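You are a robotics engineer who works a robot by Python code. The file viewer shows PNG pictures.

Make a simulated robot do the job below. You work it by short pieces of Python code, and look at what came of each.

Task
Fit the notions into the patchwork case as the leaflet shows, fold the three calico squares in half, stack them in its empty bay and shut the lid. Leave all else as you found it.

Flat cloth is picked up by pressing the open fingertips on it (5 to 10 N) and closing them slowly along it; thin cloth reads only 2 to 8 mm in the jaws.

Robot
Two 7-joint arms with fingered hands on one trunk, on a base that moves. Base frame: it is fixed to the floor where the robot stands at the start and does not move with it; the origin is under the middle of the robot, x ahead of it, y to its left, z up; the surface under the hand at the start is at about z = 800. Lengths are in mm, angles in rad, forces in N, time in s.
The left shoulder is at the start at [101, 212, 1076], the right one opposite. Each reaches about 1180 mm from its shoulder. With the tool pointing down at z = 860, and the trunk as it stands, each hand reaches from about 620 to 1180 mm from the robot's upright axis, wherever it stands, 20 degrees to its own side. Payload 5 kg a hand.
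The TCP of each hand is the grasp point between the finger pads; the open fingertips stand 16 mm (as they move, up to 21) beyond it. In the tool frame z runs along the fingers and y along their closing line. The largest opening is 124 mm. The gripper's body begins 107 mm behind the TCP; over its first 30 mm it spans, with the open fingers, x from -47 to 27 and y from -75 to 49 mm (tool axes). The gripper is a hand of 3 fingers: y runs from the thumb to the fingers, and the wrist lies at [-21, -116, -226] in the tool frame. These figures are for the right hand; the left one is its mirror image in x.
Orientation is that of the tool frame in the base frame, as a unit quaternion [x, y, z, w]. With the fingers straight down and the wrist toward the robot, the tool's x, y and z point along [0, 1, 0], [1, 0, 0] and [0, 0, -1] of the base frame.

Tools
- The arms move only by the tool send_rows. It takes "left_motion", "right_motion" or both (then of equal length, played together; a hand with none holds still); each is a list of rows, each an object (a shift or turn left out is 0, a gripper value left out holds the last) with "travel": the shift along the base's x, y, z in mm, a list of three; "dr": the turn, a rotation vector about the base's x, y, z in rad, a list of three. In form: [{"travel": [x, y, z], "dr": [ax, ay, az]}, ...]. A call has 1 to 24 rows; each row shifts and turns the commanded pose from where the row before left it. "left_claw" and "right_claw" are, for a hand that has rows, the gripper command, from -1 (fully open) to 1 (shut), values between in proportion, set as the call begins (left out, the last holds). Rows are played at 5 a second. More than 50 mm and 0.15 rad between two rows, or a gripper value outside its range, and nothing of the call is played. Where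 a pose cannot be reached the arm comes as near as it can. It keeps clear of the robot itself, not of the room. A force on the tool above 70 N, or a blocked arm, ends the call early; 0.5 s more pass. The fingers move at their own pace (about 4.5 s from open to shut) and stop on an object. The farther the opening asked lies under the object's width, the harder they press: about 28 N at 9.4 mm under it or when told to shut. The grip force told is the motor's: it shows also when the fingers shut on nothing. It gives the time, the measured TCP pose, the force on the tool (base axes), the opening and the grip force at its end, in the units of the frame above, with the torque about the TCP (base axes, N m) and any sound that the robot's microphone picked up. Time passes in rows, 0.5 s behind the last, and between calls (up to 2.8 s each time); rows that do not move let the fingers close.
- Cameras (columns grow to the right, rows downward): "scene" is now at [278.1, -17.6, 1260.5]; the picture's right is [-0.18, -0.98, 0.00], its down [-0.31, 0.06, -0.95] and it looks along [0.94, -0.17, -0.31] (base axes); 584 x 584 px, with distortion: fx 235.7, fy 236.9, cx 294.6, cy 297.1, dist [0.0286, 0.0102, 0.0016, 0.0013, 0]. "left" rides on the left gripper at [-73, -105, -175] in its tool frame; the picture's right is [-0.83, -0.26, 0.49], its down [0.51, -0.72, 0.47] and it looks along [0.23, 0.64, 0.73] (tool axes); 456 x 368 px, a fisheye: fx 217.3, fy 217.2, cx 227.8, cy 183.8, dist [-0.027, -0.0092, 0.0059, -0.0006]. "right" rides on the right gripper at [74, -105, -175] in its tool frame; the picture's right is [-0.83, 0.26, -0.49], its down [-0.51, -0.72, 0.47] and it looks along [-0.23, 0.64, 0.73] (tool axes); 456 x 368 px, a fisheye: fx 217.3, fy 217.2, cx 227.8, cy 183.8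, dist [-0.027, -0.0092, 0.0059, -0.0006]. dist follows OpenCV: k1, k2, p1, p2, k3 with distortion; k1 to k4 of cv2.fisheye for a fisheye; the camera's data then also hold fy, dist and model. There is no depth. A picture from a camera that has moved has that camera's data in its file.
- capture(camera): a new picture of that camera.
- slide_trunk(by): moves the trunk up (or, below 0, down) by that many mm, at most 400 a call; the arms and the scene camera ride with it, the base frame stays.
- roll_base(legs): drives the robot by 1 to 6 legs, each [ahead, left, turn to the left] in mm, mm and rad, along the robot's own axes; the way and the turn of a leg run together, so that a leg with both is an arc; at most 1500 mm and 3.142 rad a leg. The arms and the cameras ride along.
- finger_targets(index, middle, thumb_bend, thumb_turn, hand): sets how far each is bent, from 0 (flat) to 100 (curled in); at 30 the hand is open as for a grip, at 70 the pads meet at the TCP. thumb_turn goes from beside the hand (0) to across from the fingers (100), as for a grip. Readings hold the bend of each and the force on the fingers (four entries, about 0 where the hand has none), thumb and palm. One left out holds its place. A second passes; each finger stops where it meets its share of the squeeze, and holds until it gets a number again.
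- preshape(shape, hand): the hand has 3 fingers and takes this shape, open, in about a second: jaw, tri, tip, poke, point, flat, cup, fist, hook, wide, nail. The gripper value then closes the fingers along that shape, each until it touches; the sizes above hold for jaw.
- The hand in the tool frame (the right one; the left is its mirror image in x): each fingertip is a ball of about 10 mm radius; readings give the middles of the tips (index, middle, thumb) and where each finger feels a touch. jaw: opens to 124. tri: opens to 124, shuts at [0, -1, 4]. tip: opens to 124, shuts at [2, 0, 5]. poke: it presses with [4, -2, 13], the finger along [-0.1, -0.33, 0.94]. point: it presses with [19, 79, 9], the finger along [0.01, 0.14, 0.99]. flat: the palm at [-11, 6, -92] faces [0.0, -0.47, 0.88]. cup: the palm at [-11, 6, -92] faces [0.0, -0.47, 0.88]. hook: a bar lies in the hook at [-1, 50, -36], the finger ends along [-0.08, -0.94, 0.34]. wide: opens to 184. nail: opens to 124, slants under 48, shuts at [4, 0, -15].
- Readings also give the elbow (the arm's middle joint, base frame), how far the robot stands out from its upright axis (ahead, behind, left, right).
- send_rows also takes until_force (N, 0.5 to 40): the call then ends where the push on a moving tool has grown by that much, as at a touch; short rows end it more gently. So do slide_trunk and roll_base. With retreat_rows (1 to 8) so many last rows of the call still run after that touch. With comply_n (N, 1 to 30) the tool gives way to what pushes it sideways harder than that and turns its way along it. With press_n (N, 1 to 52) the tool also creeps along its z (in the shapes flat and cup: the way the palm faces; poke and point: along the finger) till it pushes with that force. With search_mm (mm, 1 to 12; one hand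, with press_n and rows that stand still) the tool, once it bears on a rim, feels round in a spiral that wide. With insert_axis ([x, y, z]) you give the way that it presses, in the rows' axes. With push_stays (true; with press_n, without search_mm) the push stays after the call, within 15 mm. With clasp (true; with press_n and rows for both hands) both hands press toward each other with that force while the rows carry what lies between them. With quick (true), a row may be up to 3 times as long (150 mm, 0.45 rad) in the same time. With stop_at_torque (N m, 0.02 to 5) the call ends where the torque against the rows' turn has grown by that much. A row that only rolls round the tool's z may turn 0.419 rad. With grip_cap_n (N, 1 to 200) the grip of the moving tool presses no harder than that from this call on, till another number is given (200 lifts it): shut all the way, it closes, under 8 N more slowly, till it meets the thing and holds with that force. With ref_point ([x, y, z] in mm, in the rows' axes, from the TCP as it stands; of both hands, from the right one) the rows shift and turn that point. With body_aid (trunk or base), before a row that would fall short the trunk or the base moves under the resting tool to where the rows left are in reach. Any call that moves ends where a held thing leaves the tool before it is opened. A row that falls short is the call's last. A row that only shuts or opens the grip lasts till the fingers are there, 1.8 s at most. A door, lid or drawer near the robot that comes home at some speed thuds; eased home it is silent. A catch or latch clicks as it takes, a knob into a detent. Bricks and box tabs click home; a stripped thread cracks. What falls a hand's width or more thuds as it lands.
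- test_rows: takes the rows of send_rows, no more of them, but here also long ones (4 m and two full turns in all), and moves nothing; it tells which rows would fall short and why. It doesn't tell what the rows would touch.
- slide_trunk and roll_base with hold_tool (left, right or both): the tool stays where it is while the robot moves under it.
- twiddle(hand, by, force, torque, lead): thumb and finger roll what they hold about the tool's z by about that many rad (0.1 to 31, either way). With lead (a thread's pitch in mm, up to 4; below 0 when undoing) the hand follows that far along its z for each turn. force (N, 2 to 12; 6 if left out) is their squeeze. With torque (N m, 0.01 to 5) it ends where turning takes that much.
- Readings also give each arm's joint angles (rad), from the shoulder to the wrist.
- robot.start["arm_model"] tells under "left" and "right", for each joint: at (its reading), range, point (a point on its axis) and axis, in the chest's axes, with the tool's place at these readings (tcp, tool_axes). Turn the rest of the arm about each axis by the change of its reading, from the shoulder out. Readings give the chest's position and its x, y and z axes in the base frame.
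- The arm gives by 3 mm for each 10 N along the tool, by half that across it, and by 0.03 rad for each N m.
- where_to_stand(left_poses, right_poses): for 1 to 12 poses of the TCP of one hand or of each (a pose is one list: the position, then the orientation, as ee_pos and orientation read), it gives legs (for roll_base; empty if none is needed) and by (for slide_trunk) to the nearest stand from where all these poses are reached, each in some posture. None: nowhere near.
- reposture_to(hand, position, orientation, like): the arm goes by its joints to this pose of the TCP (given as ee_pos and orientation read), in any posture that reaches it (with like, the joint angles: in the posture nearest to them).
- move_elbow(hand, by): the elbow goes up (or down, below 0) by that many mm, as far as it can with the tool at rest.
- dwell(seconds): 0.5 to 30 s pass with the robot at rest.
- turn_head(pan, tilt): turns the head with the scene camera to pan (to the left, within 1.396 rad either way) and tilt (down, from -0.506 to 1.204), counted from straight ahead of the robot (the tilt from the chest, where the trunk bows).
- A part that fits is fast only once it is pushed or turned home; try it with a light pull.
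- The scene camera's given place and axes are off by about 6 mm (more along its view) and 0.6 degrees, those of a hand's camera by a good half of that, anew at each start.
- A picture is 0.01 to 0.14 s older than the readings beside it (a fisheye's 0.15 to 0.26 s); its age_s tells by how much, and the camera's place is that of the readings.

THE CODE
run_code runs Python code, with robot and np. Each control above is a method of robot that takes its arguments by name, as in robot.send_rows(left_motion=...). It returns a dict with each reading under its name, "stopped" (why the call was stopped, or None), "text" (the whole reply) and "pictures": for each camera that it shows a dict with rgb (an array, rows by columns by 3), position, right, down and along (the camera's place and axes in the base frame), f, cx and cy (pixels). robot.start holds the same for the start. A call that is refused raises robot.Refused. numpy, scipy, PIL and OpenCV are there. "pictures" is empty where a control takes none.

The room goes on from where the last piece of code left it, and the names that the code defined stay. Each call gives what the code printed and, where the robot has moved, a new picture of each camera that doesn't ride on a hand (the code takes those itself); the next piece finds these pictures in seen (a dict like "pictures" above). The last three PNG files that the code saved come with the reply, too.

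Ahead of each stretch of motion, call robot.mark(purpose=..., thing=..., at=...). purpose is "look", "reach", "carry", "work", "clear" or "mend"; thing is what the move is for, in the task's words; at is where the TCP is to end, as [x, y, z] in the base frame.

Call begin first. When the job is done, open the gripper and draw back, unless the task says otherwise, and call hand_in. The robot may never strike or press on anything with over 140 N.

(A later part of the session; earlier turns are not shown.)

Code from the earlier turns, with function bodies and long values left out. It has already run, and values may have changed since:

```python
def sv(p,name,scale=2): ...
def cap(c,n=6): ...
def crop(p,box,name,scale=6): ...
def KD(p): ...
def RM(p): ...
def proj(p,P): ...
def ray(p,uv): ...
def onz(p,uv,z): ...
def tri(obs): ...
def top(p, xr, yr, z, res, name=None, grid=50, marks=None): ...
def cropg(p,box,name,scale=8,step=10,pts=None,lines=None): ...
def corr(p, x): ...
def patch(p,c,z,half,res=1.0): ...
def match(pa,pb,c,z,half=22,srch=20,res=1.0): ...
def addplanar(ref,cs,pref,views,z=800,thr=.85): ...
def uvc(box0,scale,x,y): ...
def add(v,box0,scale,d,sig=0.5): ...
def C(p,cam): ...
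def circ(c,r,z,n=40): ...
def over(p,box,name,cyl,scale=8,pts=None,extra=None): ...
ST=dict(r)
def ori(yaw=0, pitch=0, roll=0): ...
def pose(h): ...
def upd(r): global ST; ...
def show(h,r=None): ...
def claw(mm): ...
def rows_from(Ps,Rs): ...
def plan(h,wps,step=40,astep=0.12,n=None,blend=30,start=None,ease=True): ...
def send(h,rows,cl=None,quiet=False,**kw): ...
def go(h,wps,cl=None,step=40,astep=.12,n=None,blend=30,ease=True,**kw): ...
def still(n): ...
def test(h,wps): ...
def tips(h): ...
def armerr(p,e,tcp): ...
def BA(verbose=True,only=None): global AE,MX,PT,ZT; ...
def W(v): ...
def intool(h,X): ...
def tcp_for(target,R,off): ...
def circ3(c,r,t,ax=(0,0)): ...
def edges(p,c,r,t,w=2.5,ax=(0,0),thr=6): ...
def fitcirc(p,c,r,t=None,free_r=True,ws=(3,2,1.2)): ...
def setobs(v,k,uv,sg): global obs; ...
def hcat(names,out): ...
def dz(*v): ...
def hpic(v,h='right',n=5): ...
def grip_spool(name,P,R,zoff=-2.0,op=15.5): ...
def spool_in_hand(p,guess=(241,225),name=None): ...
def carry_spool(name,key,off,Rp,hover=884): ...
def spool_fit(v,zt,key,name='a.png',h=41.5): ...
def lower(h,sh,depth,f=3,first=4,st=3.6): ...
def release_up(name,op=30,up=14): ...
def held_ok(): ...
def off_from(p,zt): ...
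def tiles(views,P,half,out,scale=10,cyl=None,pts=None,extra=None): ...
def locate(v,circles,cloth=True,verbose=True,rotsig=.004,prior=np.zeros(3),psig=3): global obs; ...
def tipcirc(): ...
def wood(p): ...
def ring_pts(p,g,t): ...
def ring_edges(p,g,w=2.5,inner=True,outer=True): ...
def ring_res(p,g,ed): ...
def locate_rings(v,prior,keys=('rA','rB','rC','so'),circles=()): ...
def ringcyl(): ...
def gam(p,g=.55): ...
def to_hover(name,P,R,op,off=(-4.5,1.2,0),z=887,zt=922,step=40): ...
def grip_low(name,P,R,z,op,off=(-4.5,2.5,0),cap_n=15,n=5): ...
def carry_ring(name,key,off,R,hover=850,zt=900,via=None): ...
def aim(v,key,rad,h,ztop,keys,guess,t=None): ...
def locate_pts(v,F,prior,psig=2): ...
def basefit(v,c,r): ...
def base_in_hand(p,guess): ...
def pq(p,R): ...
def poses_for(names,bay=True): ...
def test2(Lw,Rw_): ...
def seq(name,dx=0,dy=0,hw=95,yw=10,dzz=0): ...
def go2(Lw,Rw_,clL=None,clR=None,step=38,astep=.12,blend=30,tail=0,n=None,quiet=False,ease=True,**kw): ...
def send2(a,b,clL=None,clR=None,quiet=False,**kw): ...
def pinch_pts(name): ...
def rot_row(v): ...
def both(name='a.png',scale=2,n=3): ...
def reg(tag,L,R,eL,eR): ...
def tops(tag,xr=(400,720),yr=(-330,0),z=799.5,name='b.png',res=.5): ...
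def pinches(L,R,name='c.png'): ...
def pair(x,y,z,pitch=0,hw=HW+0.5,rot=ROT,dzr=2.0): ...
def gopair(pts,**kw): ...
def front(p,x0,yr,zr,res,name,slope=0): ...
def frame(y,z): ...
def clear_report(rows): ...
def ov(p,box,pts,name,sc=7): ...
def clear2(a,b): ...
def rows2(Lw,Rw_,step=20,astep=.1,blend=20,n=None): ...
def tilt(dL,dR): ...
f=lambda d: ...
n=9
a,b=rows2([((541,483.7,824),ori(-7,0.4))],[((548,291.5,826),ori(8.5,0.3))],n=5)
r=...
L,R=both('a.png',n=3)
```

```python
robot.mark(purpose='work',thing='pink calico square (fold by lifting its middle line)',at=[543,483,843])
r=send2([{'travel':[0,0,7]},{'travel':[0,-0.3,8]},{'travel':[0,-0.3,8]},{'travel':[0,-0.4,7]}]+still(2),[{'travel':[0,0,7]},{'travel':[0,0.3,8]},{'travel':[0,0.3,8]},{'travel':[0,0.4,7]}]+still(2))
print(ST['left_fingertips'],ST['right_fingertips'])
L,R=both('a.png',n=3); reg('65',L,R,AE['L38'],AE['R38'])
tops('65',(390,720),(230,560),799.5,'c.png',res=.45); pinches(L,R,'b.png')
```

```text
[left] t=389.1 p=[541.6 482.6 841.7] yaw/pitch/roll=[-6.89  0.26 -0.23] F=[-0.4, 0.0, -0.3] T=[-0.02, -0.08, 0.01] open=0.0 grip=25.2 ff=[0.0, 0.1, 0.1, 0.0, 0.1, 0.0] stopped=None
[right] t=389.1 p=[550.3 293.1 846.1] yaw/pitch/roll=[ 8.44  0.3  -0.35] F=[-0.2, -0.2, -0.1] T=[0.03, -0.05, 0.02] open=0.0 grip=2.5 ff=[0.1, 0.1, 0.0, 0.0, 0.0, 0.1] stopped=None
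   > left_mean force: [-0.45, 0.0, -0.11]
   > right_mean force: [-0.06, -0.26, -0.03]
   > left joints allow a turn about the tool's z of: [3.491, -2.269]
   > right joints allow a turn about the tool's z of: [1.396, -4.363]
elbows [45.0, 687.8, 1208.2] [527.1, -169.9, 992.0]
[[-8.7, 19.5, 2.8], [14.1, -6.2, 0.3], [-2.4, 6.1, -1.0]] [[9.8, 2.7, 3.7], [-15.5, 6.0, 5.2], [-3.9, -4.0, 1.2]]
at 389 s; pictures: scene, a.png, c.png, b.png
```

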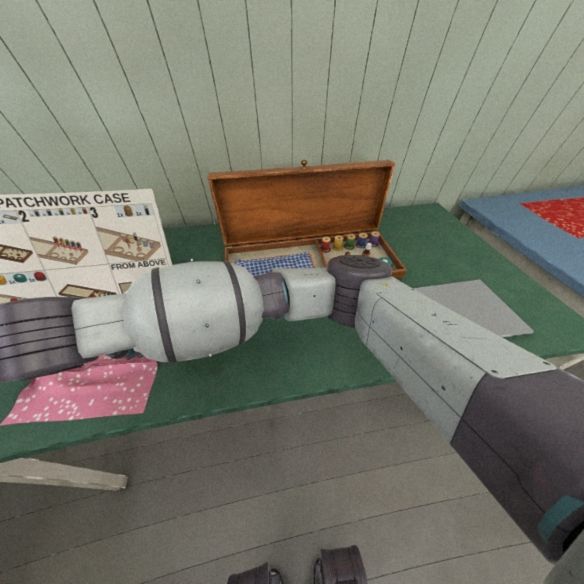

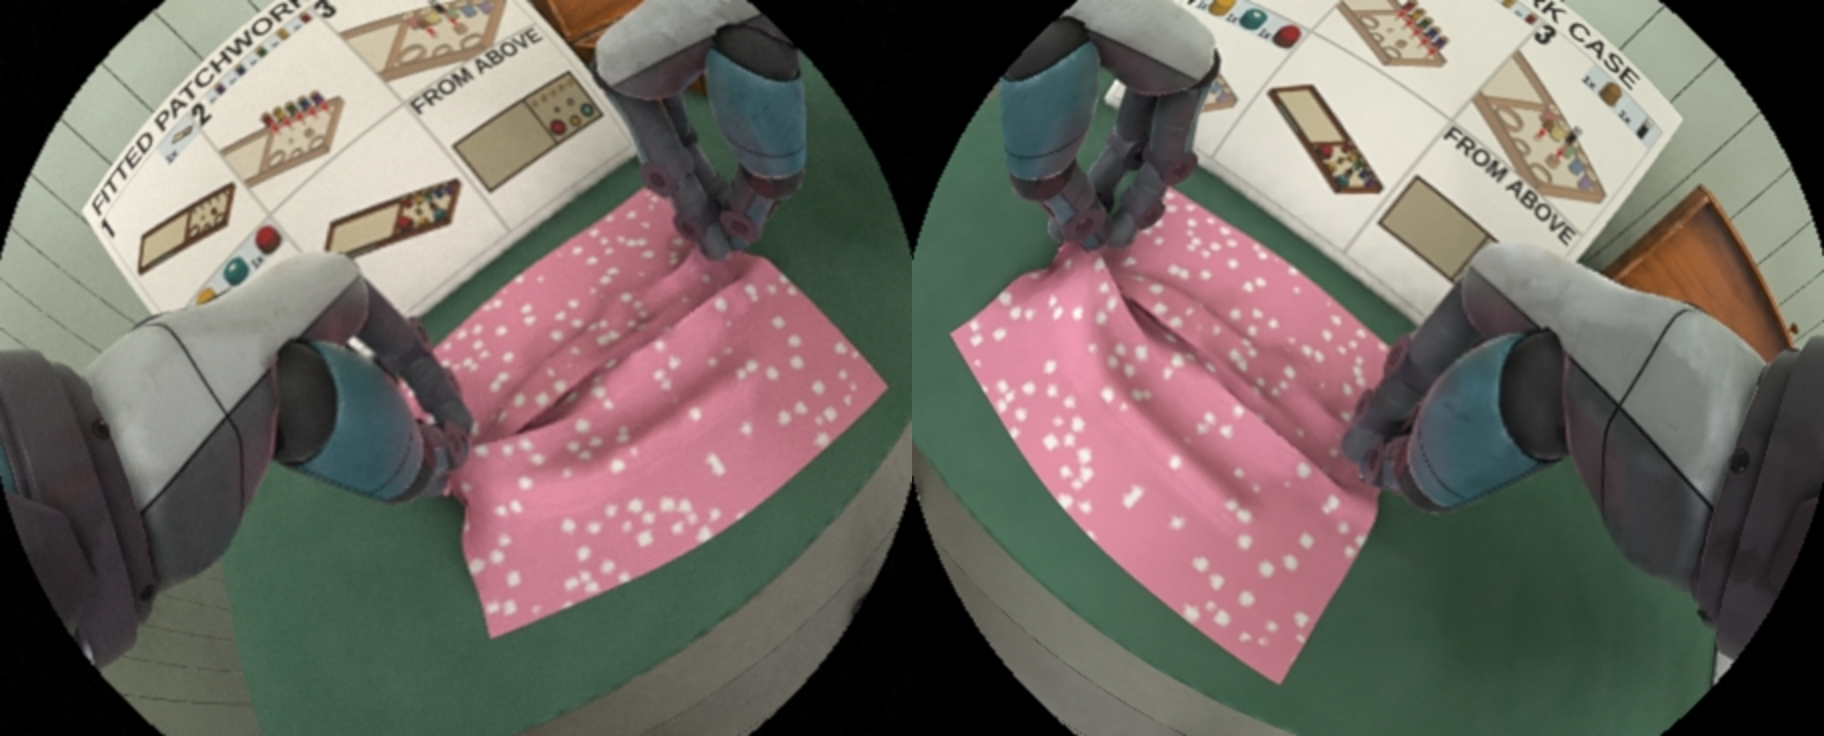

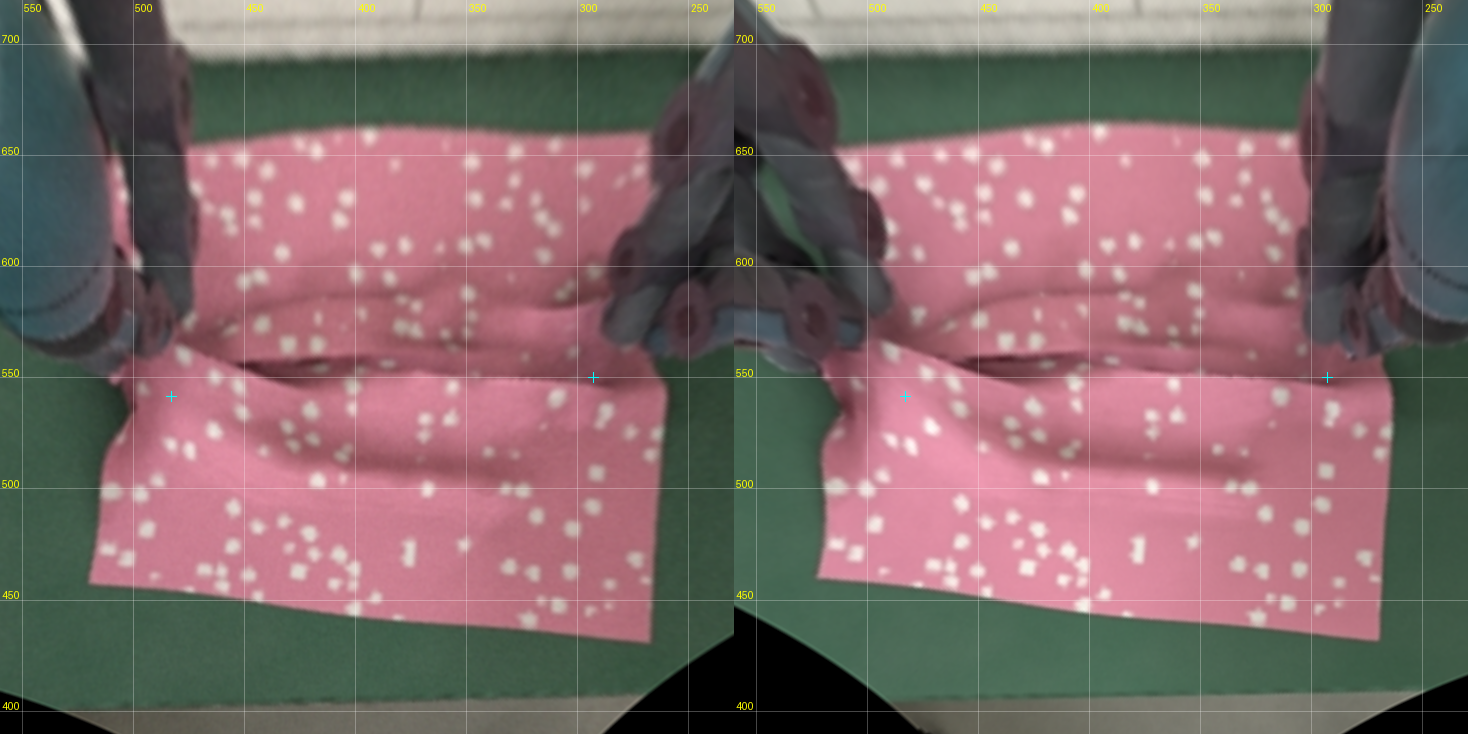

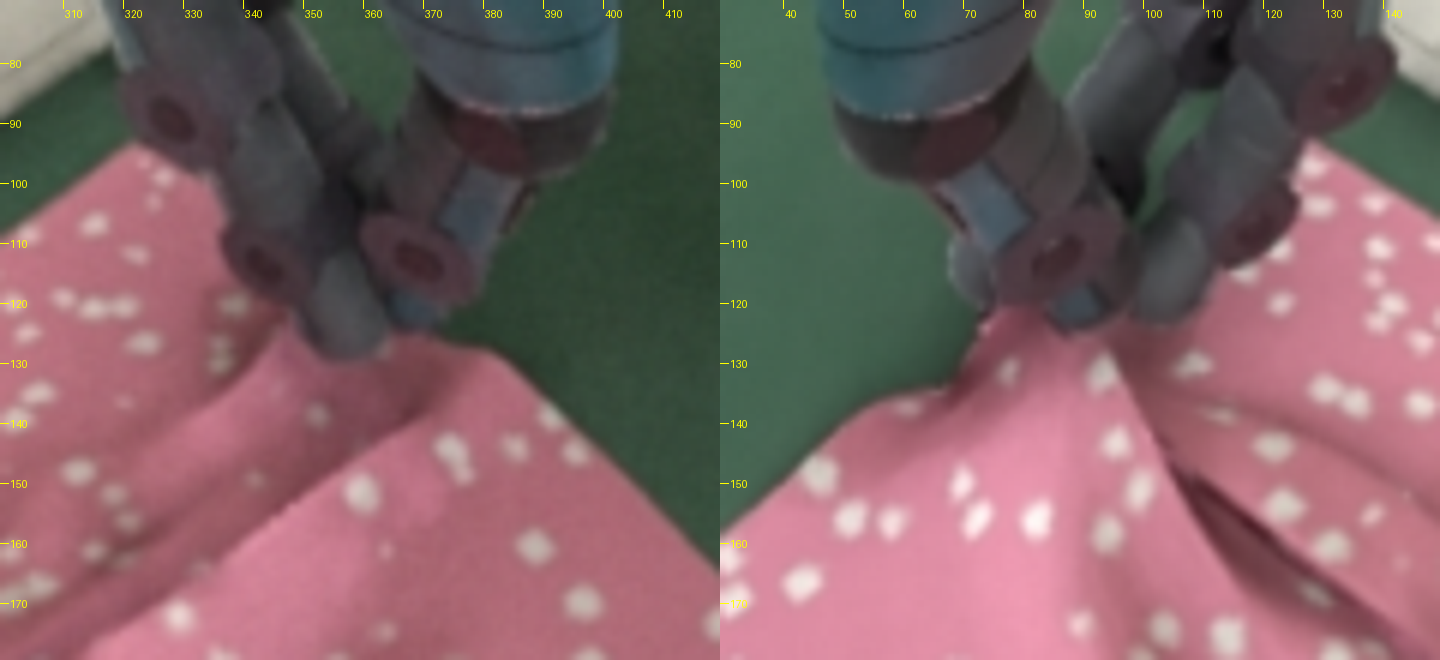

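```python
robot.mark(purpose='mend',thing='pink calico square (draw up one ridge for the right hand)',at=[545,481,885])
r=send2([{'travel':[1,-0.4,9]}]*5+still(3),[{'travel':[0,0,2]}]*5+still(3),clR=claw(56))
print(ST['left_fingertips'],ST['right_fingertips'])
L,R=both('a.png',n=4); reg('66',L,R,AE['L38'],AE['R38'])
tops('66',(390,720),(230,560),799.5,'c.png',res=.45); cropg(R,(10,60,260,350),'b.png',4)
```

```text
[left] t=391.2 p=[546.1 480.7 886.4] yaw/pitch/roll=[-6.89  0.25 -0.07] F=[0.0, 0.3, -0.2] T=[-0.07, -0.01, -0.03] open=4.7 grip=0.0 ff=[0.0, 0.0, 0.0, 0.0, 0.1, 0.1] stopped=None
[right] t=391.2 p=[550.2 293.  856.6] yaw/pitch/roll=[ 8.51  0.3  -0.35] F=[0.1, -0.3, -0.1] T=[0.03, -0.01, 0.03] open=56.9 grip=0.0 ff=[0.1, 0.0, 0.0, 0.1, 0.0, 0.0] stopped=None
   > left_mean force: [0.05, 0.29, -0.1]
   > right_mean force: [-0.01, -0.31, 0.04]
   > left joints allow a turn about the tool's z of: [3.491, -2.269]
   > right joints allow a turn about the tool's z of: [1.396, -4.363]
elbows [37.1, 687.0, 1215.0] [529.0, -169.1, 996.0]
[[-9.7, 23.1, 5.3], [16.2, 4.1, 5.3], [-1.4, -3.9, 1.4]] [[7.9, 37.2, 4.9], [-16.2, 37.8, 4.8], [-0.3, -40.9, 2.5]]
at 391 s; pictures: scene, a.png, c.png, b.png
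```

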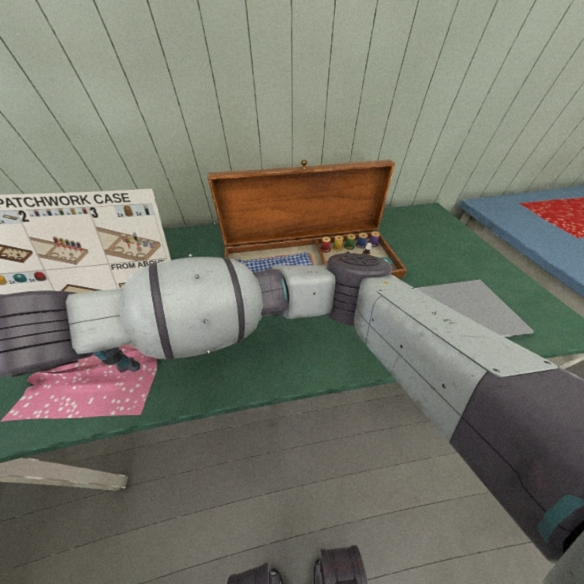

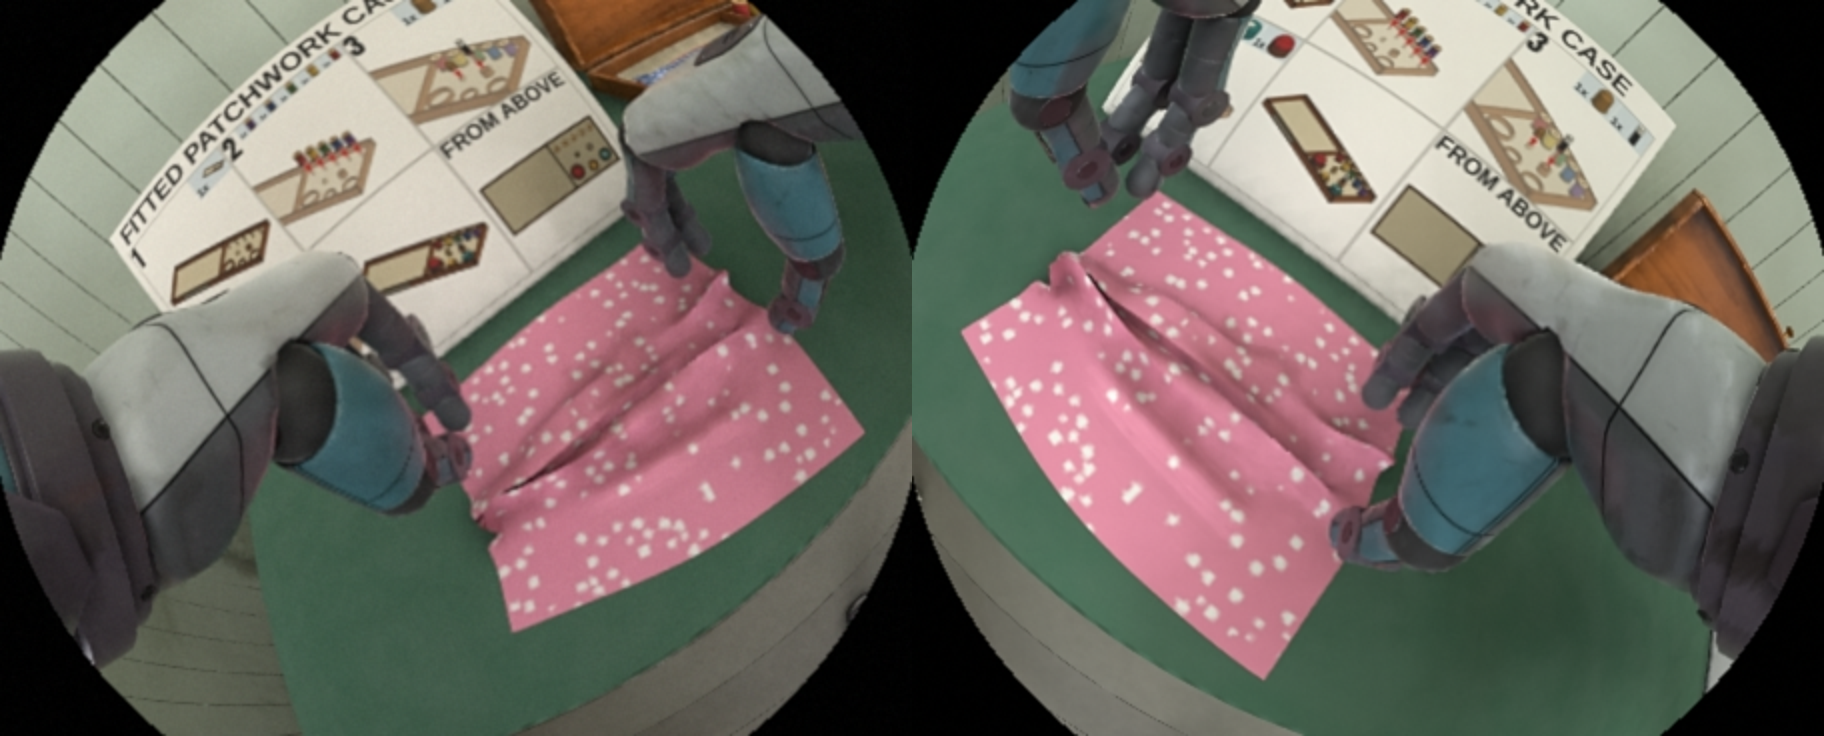

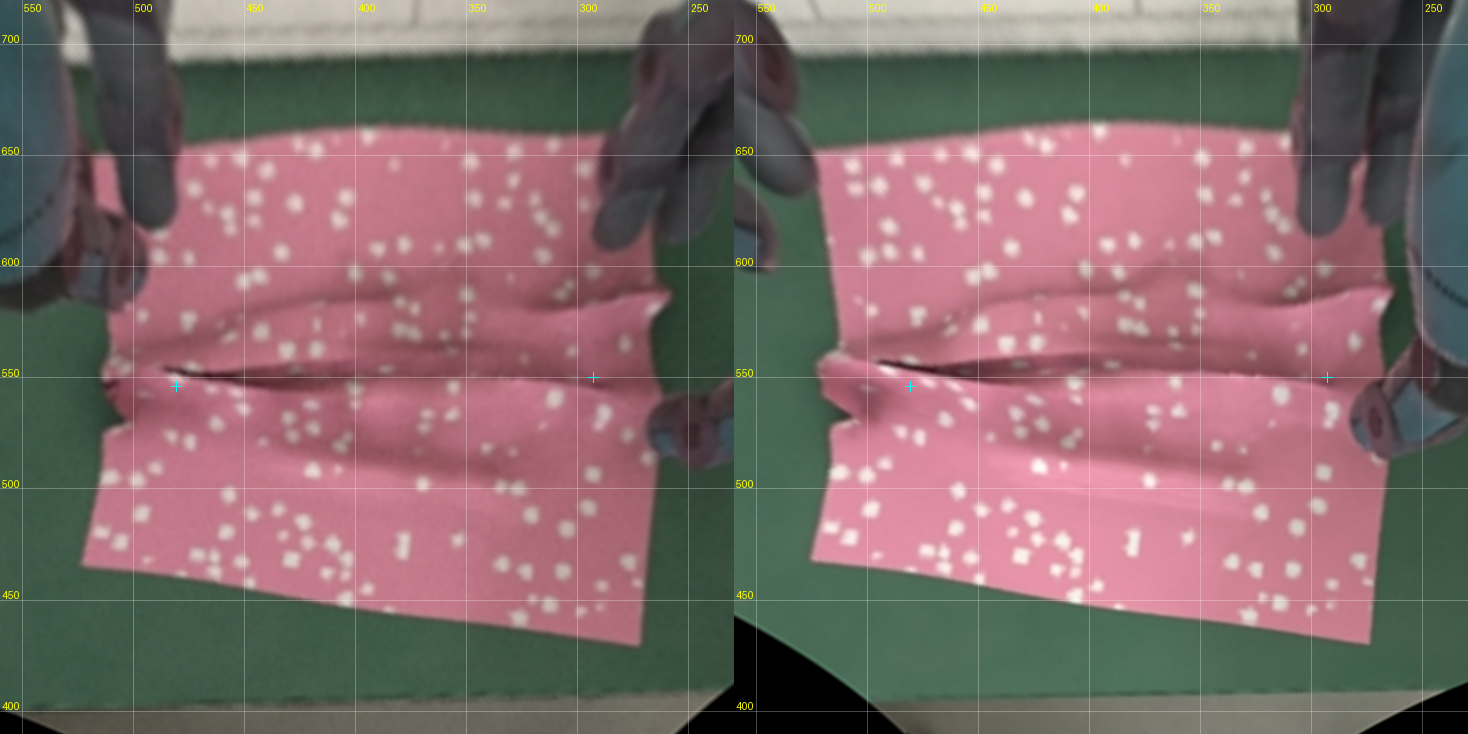

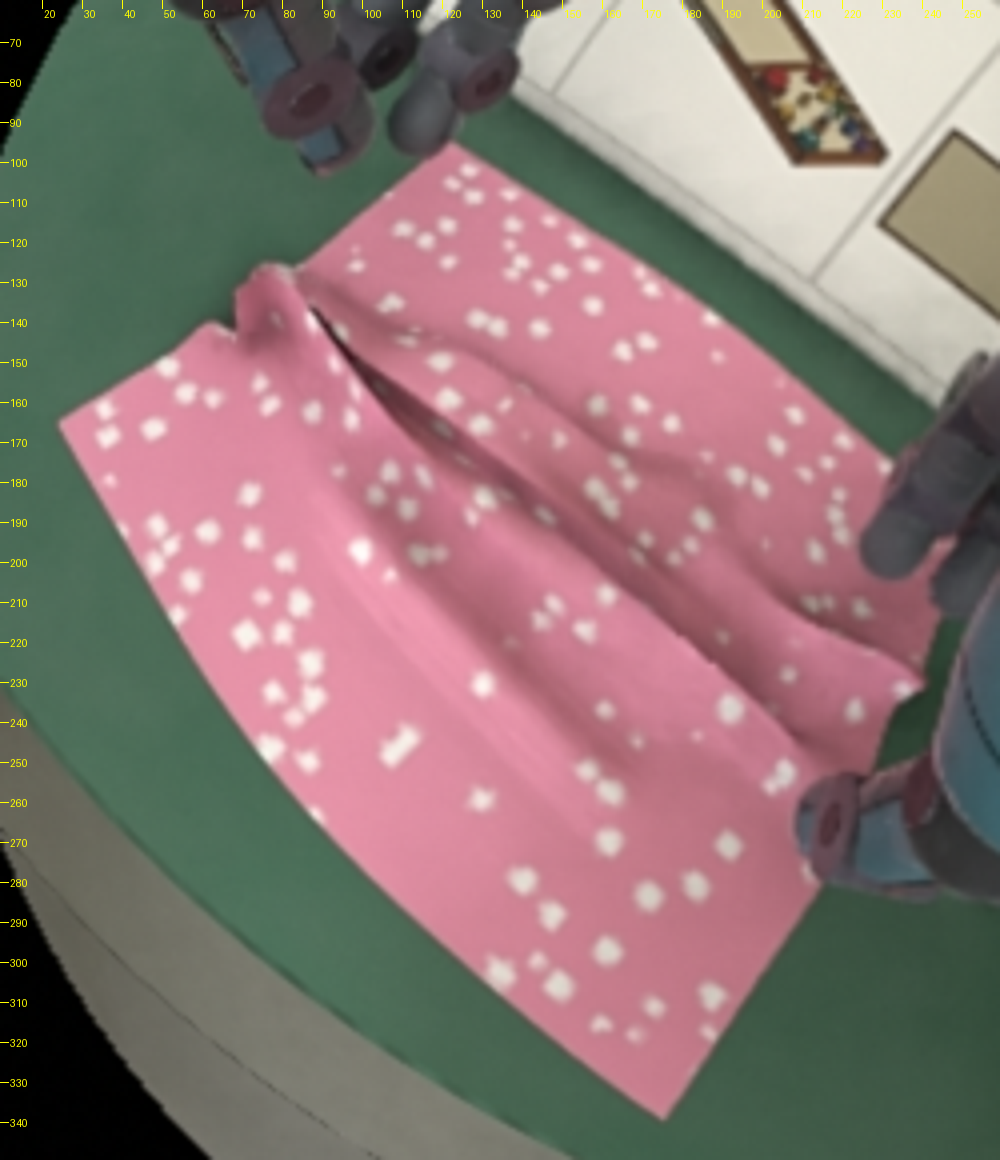

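```python
Lw=[((552,486,850),ori(-7,3.5))]; Rw=[((543,304,845),ori(11,3.5))]
print(test2(Lw+[((484,483,821),ori(-7,3.5)),((484,483,818),ori(-7,-1.5)),((478,483,818),ori(-7,-1.5))],Rw+[((510,304,823),ori(11,3.5)),((500,295,821),ori(9,-1.5)),((483,293,821),ori(9,-1.5))])['text'][:200])
robot.mark(purpose='mend',thing='pink calico square (smooth it flat)',at=[484,483,820])
a,b=rows2(Lw,Rw,n=6); r=send2(a+still(10),b+still(10),claw(100),claw(100),quiet=True)
a,b=rows2([((552,486,824),ori(-7,3.5))],[((543,304,827),ori(11,3.5))],n=4); r=send2(a,b,quiet=True)
r=send2(still(5),still(5),press_n=6)
n=15
r=send2([{'travel':[-4.7,-0.2,0]}]*n+still(1),[{'travel':[-2.3,-0.2,0]}]*n+still(1),press_n=6)
L,R=both('a.png',n=2); reg('67',L,R,AE['L38'],AE['R38'])
tops('67',(370,700),(230,560),799.5,'c.png',res=.45)
```

```text
every row is in reach
every row is in reach
left fingertips at the last pose, as now bent (base frame): [[501.0, 471.0, 812.0], [484.0, 498.0, 813.0], [474.0, 482.0, 817.0]]
right fingertips at the last pose, as now bent (
[left] t=396.9 p=[552.2 485.6 818.5] yaw/pitch/roll=[-7.06  3.4   0.21] F=[0.8, -0.2, 5.6] T=[0.01, 0.33, 0.02] open=100.1 grip=0.1 ff=[0.0, 0.1, 0.1, 0.0, 1.1, 0.0] stopped=None
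[right] t=396.9 p=[543.1 303.6 821.5] yaw/pitch/roll=[11.13  2.92 -0.12] F=[0.0, 0.0, 5.5] T=[-0.03, 0.3, 0.01] open=98.8 grip=0.1 ff=[0.1, 0.0, 0.0, 0.0, 0.9, 0.1] stopped=None
   > left_mean force: [0.32, 0.06, 2.06]
   > left_touch: [-, -, [-3.3, -69.5, 14.5]]
   > right_mean force: [0.1, -0.14, 2.58]
   > right_touch: [-, -, [4.8, -69.0, 13.9]]
   > left joints allow a turn about the tool's z of: [0.175, -2.269]
   > right joints allow a turn about the tool's z of: [1.396, -4.363]
elbows [52.0, 688.9, 1204.1] [524.0, -169.0, 982.9]
[left] t=400.6 p=[483.2 482.7 819.4] yaw/pitch/roll=[-7.23  3.31  0.29] F=[4.2, 1.1, 10.0] T=[0.04, 0.46, -0.1] open=88.7 grip=1.2 ff=[0.0, 0.0, 0.1, 0.0, 2.8, 0.0] stopped=None
[right] t=400.6 p=[510.7 300.5 821.4] yaw/pitch/roll=[11.13  2.76 -0.11] F=[4.8, -0.1, 7.8] T=[-0.08, 0.41, 0.08] open=100.4 grip=0.0 ff=[0.1, 0.0, 0.0, 0.0, 0.9, 0.1] stopped=None
   > left_touch: [-, -, [-2.5, -56.4, 16.1]]
   > right_touch: [-, -, [4.1, -68.6, 14.1]]
   > left joints allow a turn about the tool's z of: [0.175, -2.269]
   > right joints allow a turn about the tool's z of: [1.222, -4.538]
elbows [-0.1, 678.0, 1243.9] [518.0, -163.0, 971.9]
at 401 s; pictures: scene, a.png, c.png
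```

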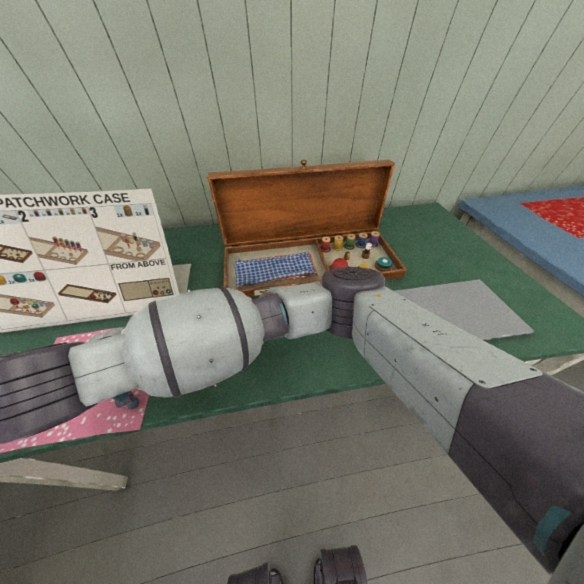

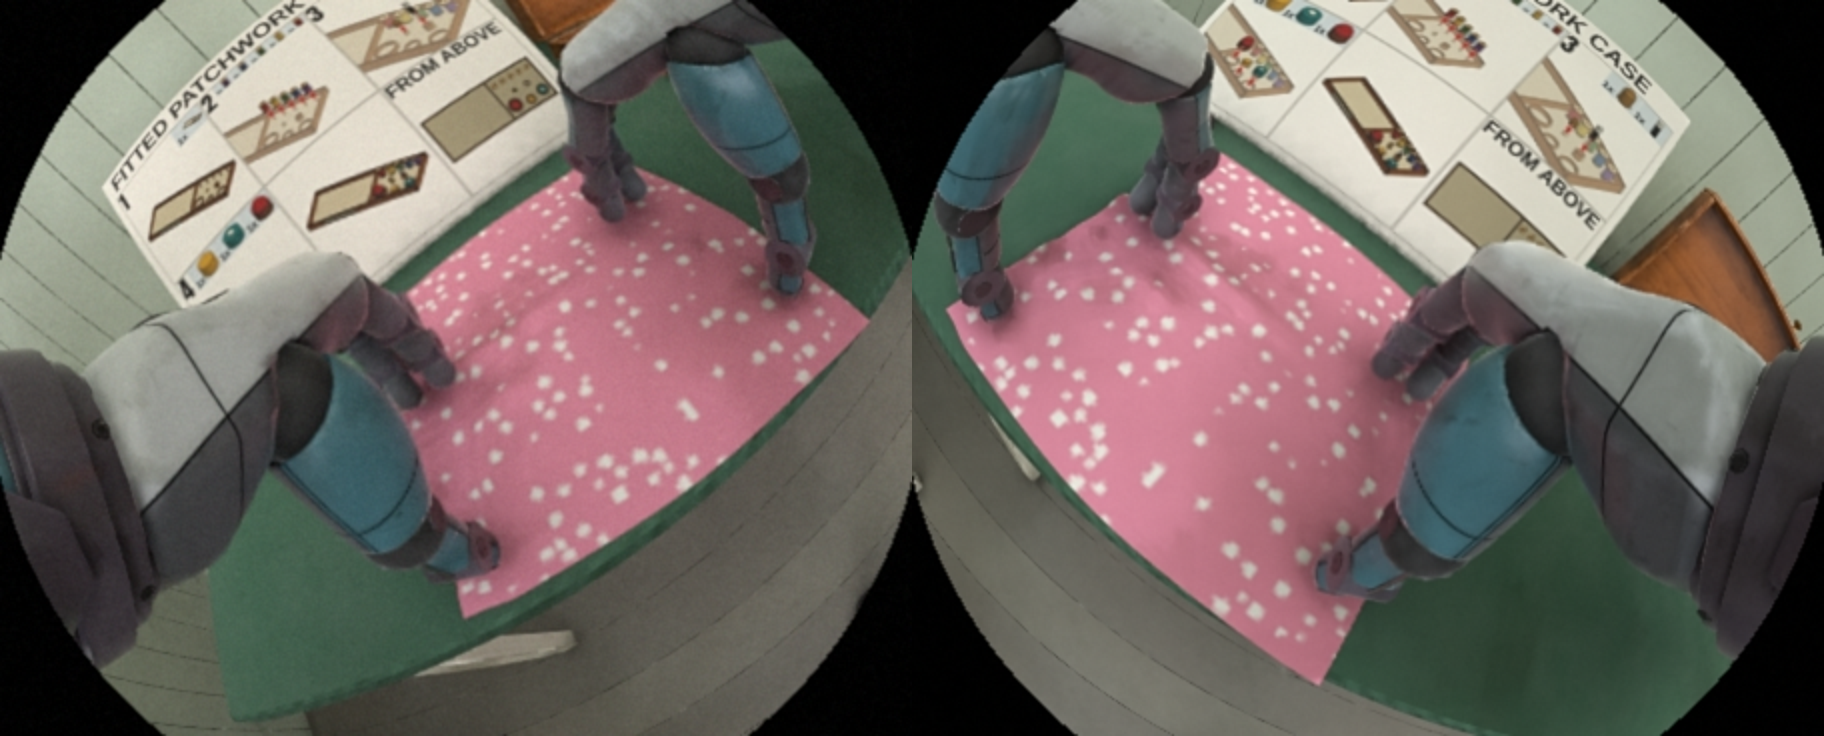

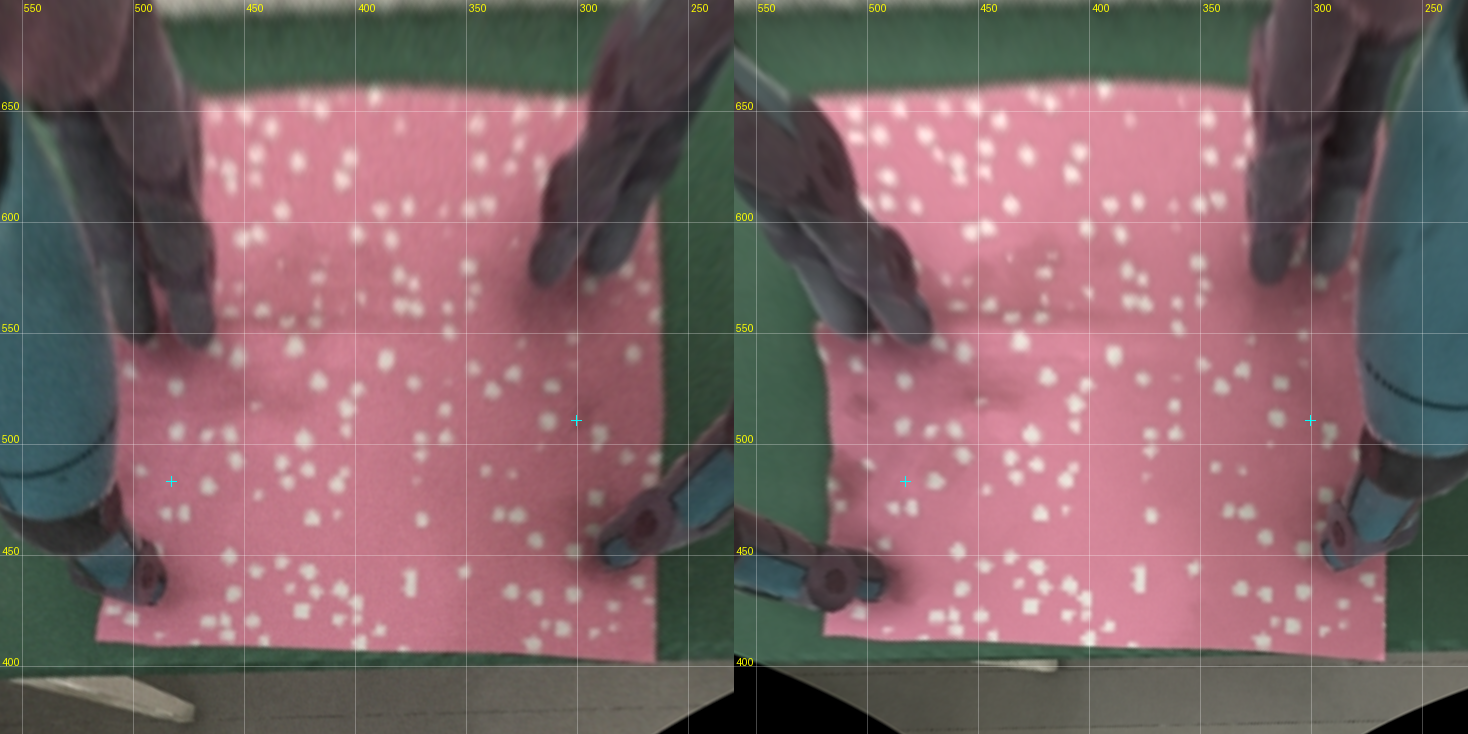

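```python
robot.mark(purpose='work',thing='pink calico square (push up a ridge along its middle)',at=[492,485,818])
r=send2([{'travel':[0,0,11]}],[{'travel':[0,0,10]}],quiet=True)
a,b=rows2([((534,485,828),ori(-7,-2.5))],[((535.5,294,830),ori(8,-2.5))],n=6); r=send2(a+still(4),b+still(4),claw(60),claw(60),quiet=True)
a,b=rows2([((534,485,821),ori(-7,-2.5))],[((535.5,294,824),ori(8,-2.5))],n=2); r=send2(a,b,quiet=True)
r=send2(still(4),still(4),press_n=5.5)
n=12
r=send2([{'travel':[-3.6,0,0]}]*n+still(1),[{'travel':[-4.15,0,0]}]*n+still(1),press_n=5.5)
print(tips('left').round(1),tips('right').round(1))
L,R=both('a.png',n=3); reg('68',L,R,AE['L38'],AE['R38'])
tops('68',(370,700),(230,560),799.5,'c.png',res=.45); pinches(L,R,'b.png')
```

```text
[left] t=405.7 p=[533.7 485.2 817.9] yaw/pitch/roll=[-6.89 -2.28  0.03] F=[0.2, 0.5, 5.9] T=[-0.07, -0.18, 0.03] open=60.3 grip=0.0 ff=[4.1, 0.1, 0.0, 0.0, 0.1, 0.0] stopped=None
[right] t=405.7 p=[534.5 294.5 822.4] yaw/pitch/roll=[ 8.2  -2.15  0.56] F=[0.3, -0.1, 5.6] T=[0.11, -0.23, 0.01] open=60.3 grip=0.0 ff=[4.2, 0.0, 0.0, 0.0, 0.0, 0.0] stopped=None
   > left_mean force: [0.26, 0.37, 3.5]
   > left_touch: [[-13.5, 41.2, 16.1], -, -]
   > right_mean force: [0.17, -0.18, 4.18]
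   > right_touch: [[13.2, 42.2, 16.2], -, -]
   > left joints allow a turn about the tool's z of: [3.491, -2.269]
   > right joints allow a turn about the tool's z of: [1.396, -4.363]
elbows [56.0, 689.0, 1211.1] [518.0, -171.0, 969.0]
[left] t=408.8 p=[491.4 485.4 817.7] yaw/pitch/roll=[-7.05 -2.36  0.1 ] F=[2.1, 0.3, 4.7] T=[-0.03, -0.24, -0.03] open=60.1 grip=0.0 ff=[0.1, 0.1, 0.1, 0.1, 0.1, 0.0] stopped=None
[right] t=408.8 p=[485.6 293.9 822.1] yaw/pitch/roll=[ 7.87 -2.08  0.47] F=[2.6, 0.2, 4.3] T=[0.08, -0.24, -0.02] open=60.1 grip=0.1 ff=[1.1, 0.0, 0.0, 0.0, 0.0, 0.1] stopped=None
   > right_touch: [[14.3, 40.7, 16.3], -, -]
   > left joints allow a turn about the tool's z of: [0.175, -2.269]
   > right joints allow a turn about the tool's z of: [1.222, -4.538]
elbows [23.8, 681.9, 1239.8] [509.1, -155.9, 953.9]
[[526.7 472.4 812.1]
 [532.6 495.5 811.3]
 [450.  490.2 815.2]] [[522.3 308.  815.1]
 [526.3 283.4 817.4]
 [444.9 288.4 821. ]]
at 409 s; pictures: scene, a.png, c.png, b.png
```

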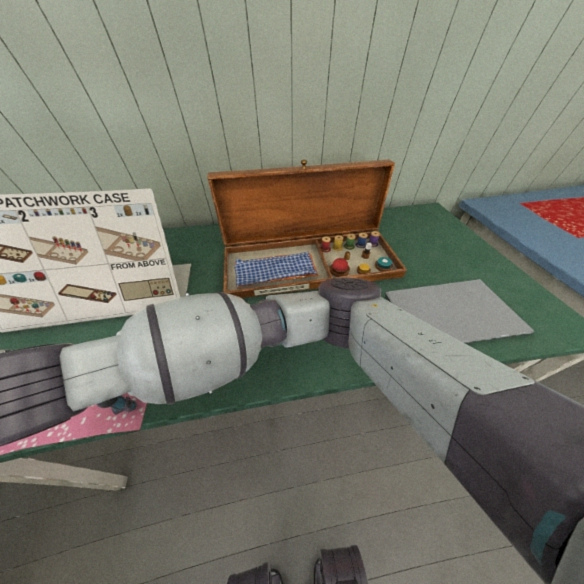

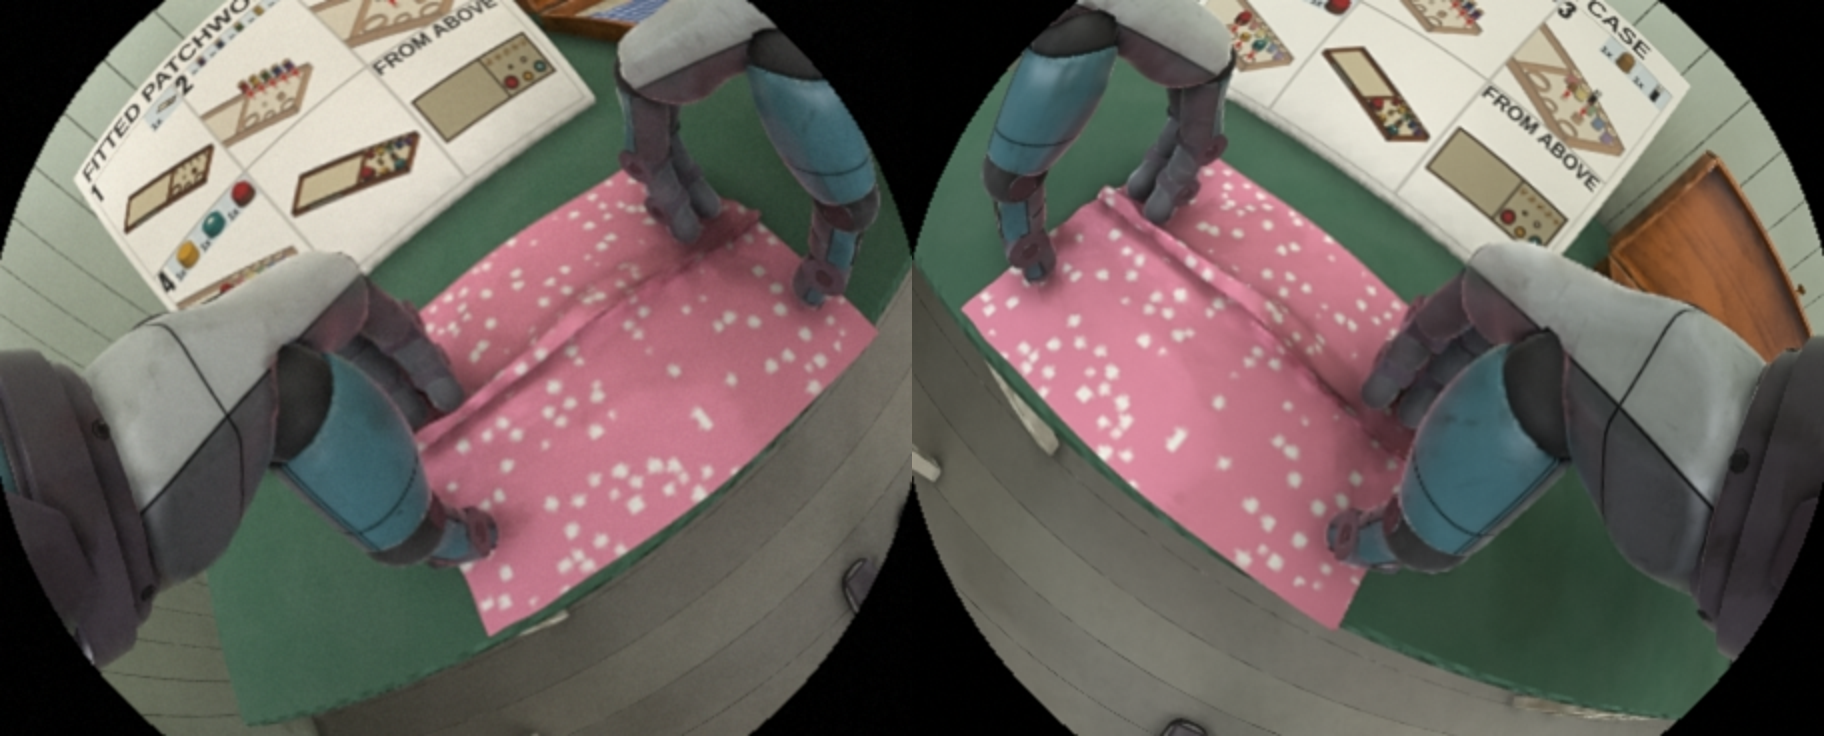

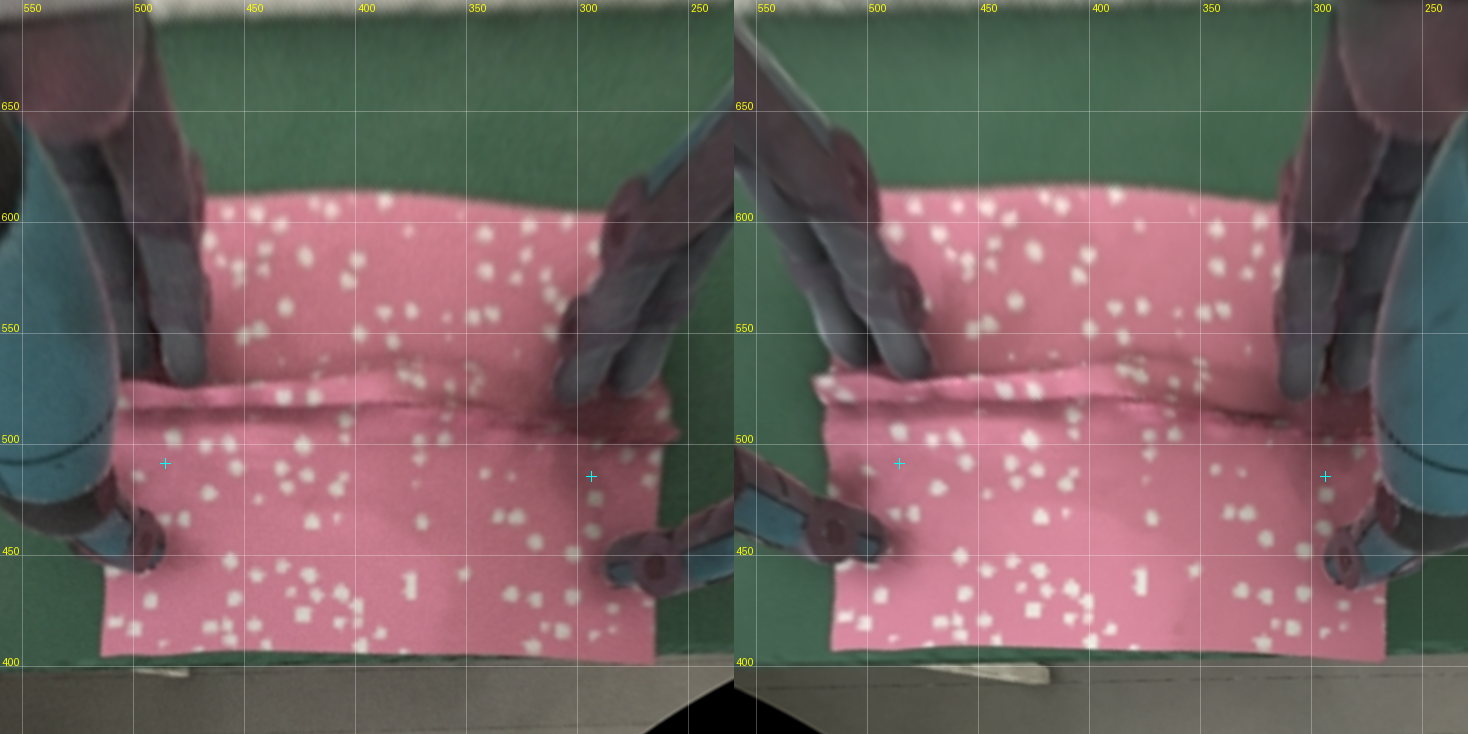

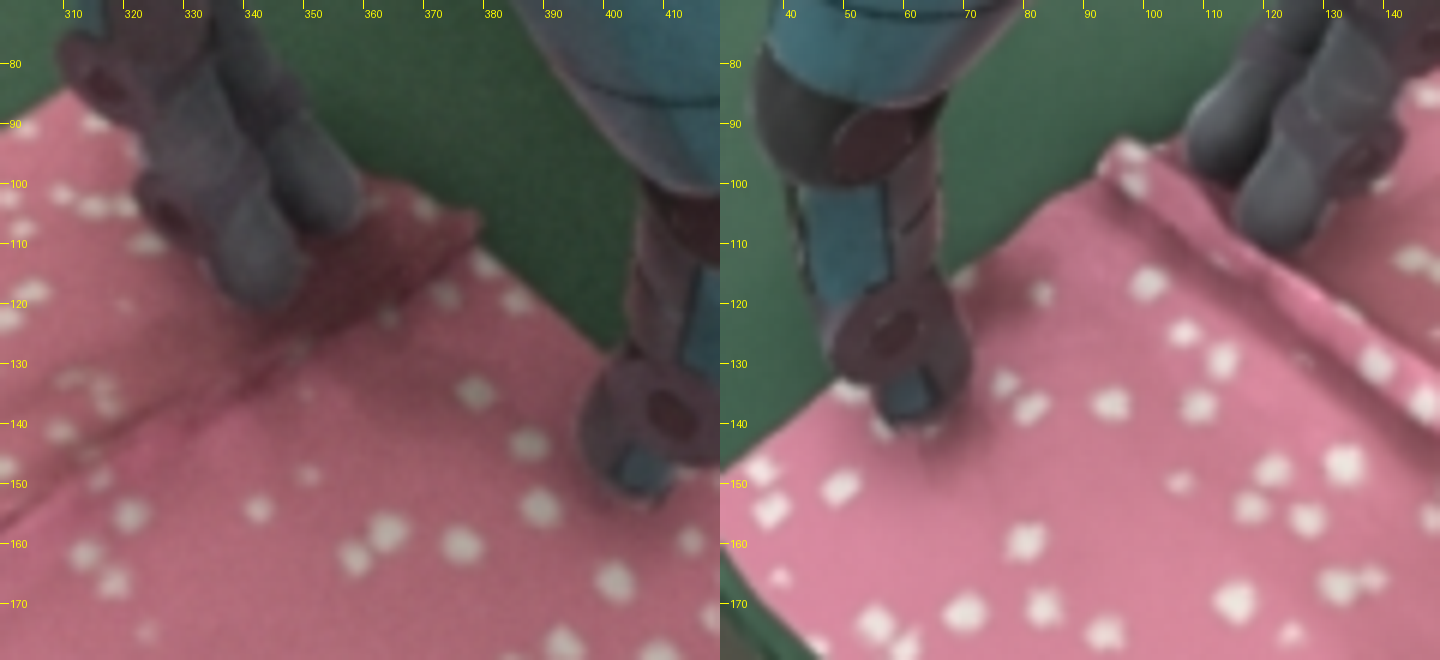

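```python
robot.mark(purpose='work',thing='pink calico square (stand the ridge up between the tips)',at=[527,485,818])
n=6
r=send2([{'travel':[3.7,0,0]}]*n,[{'travel':[3.9,0,0]}]*n,press_n=5,quiet=True)
L,R=both('a.png',n=3); reg('69',L,R,AE['L38'],AE['R38'])
show('left'); show('right'); print(tips('left').round(1),tips('right').round(1))
L,R=both('a.png',n=3); reg('69',L,R,AE['L38'],AE['R38'])
tops('69',(370,700),(230,560),799.5,'c.png',res=.45); pinches(L,R,'b.png')
```

```text
[left] t=410.9 p=[510.8 485.4 818.3] yaw/pitch/roll=[-7.06 -2.28  0.02] F=[-3.3, 0.4, 6.3] T=[-0.15, -0.26, -0.05] open=60.3 grip=0.1 ff=[2.3, 0.1, 0.0, 0.0, 0.0, 0.1] stopped=None
[right] t=410.9 p=[505.7 293.8 822. ] yaw/pitch/roll=[ 8.12 -2.33  0.41] F=[-3.2, -0.3, 5.2] T=[0.1, -0.17, 0.08] open=60.3 grip=0.0 ff=[4.0, 1.0, 0.0, 0.0, 0.0, 0.1] stopped=None
[[550.5 471.7 811.8]
 [552.  495.5 811.9]
 [469.4 490.2 815.8]] [[542.3 308.1 814.8]
 [547.  284.7 815.3]
 [465.  288.1 821.1]]
at 411 s; pictures: scene, a.png, c.png, b.png
```

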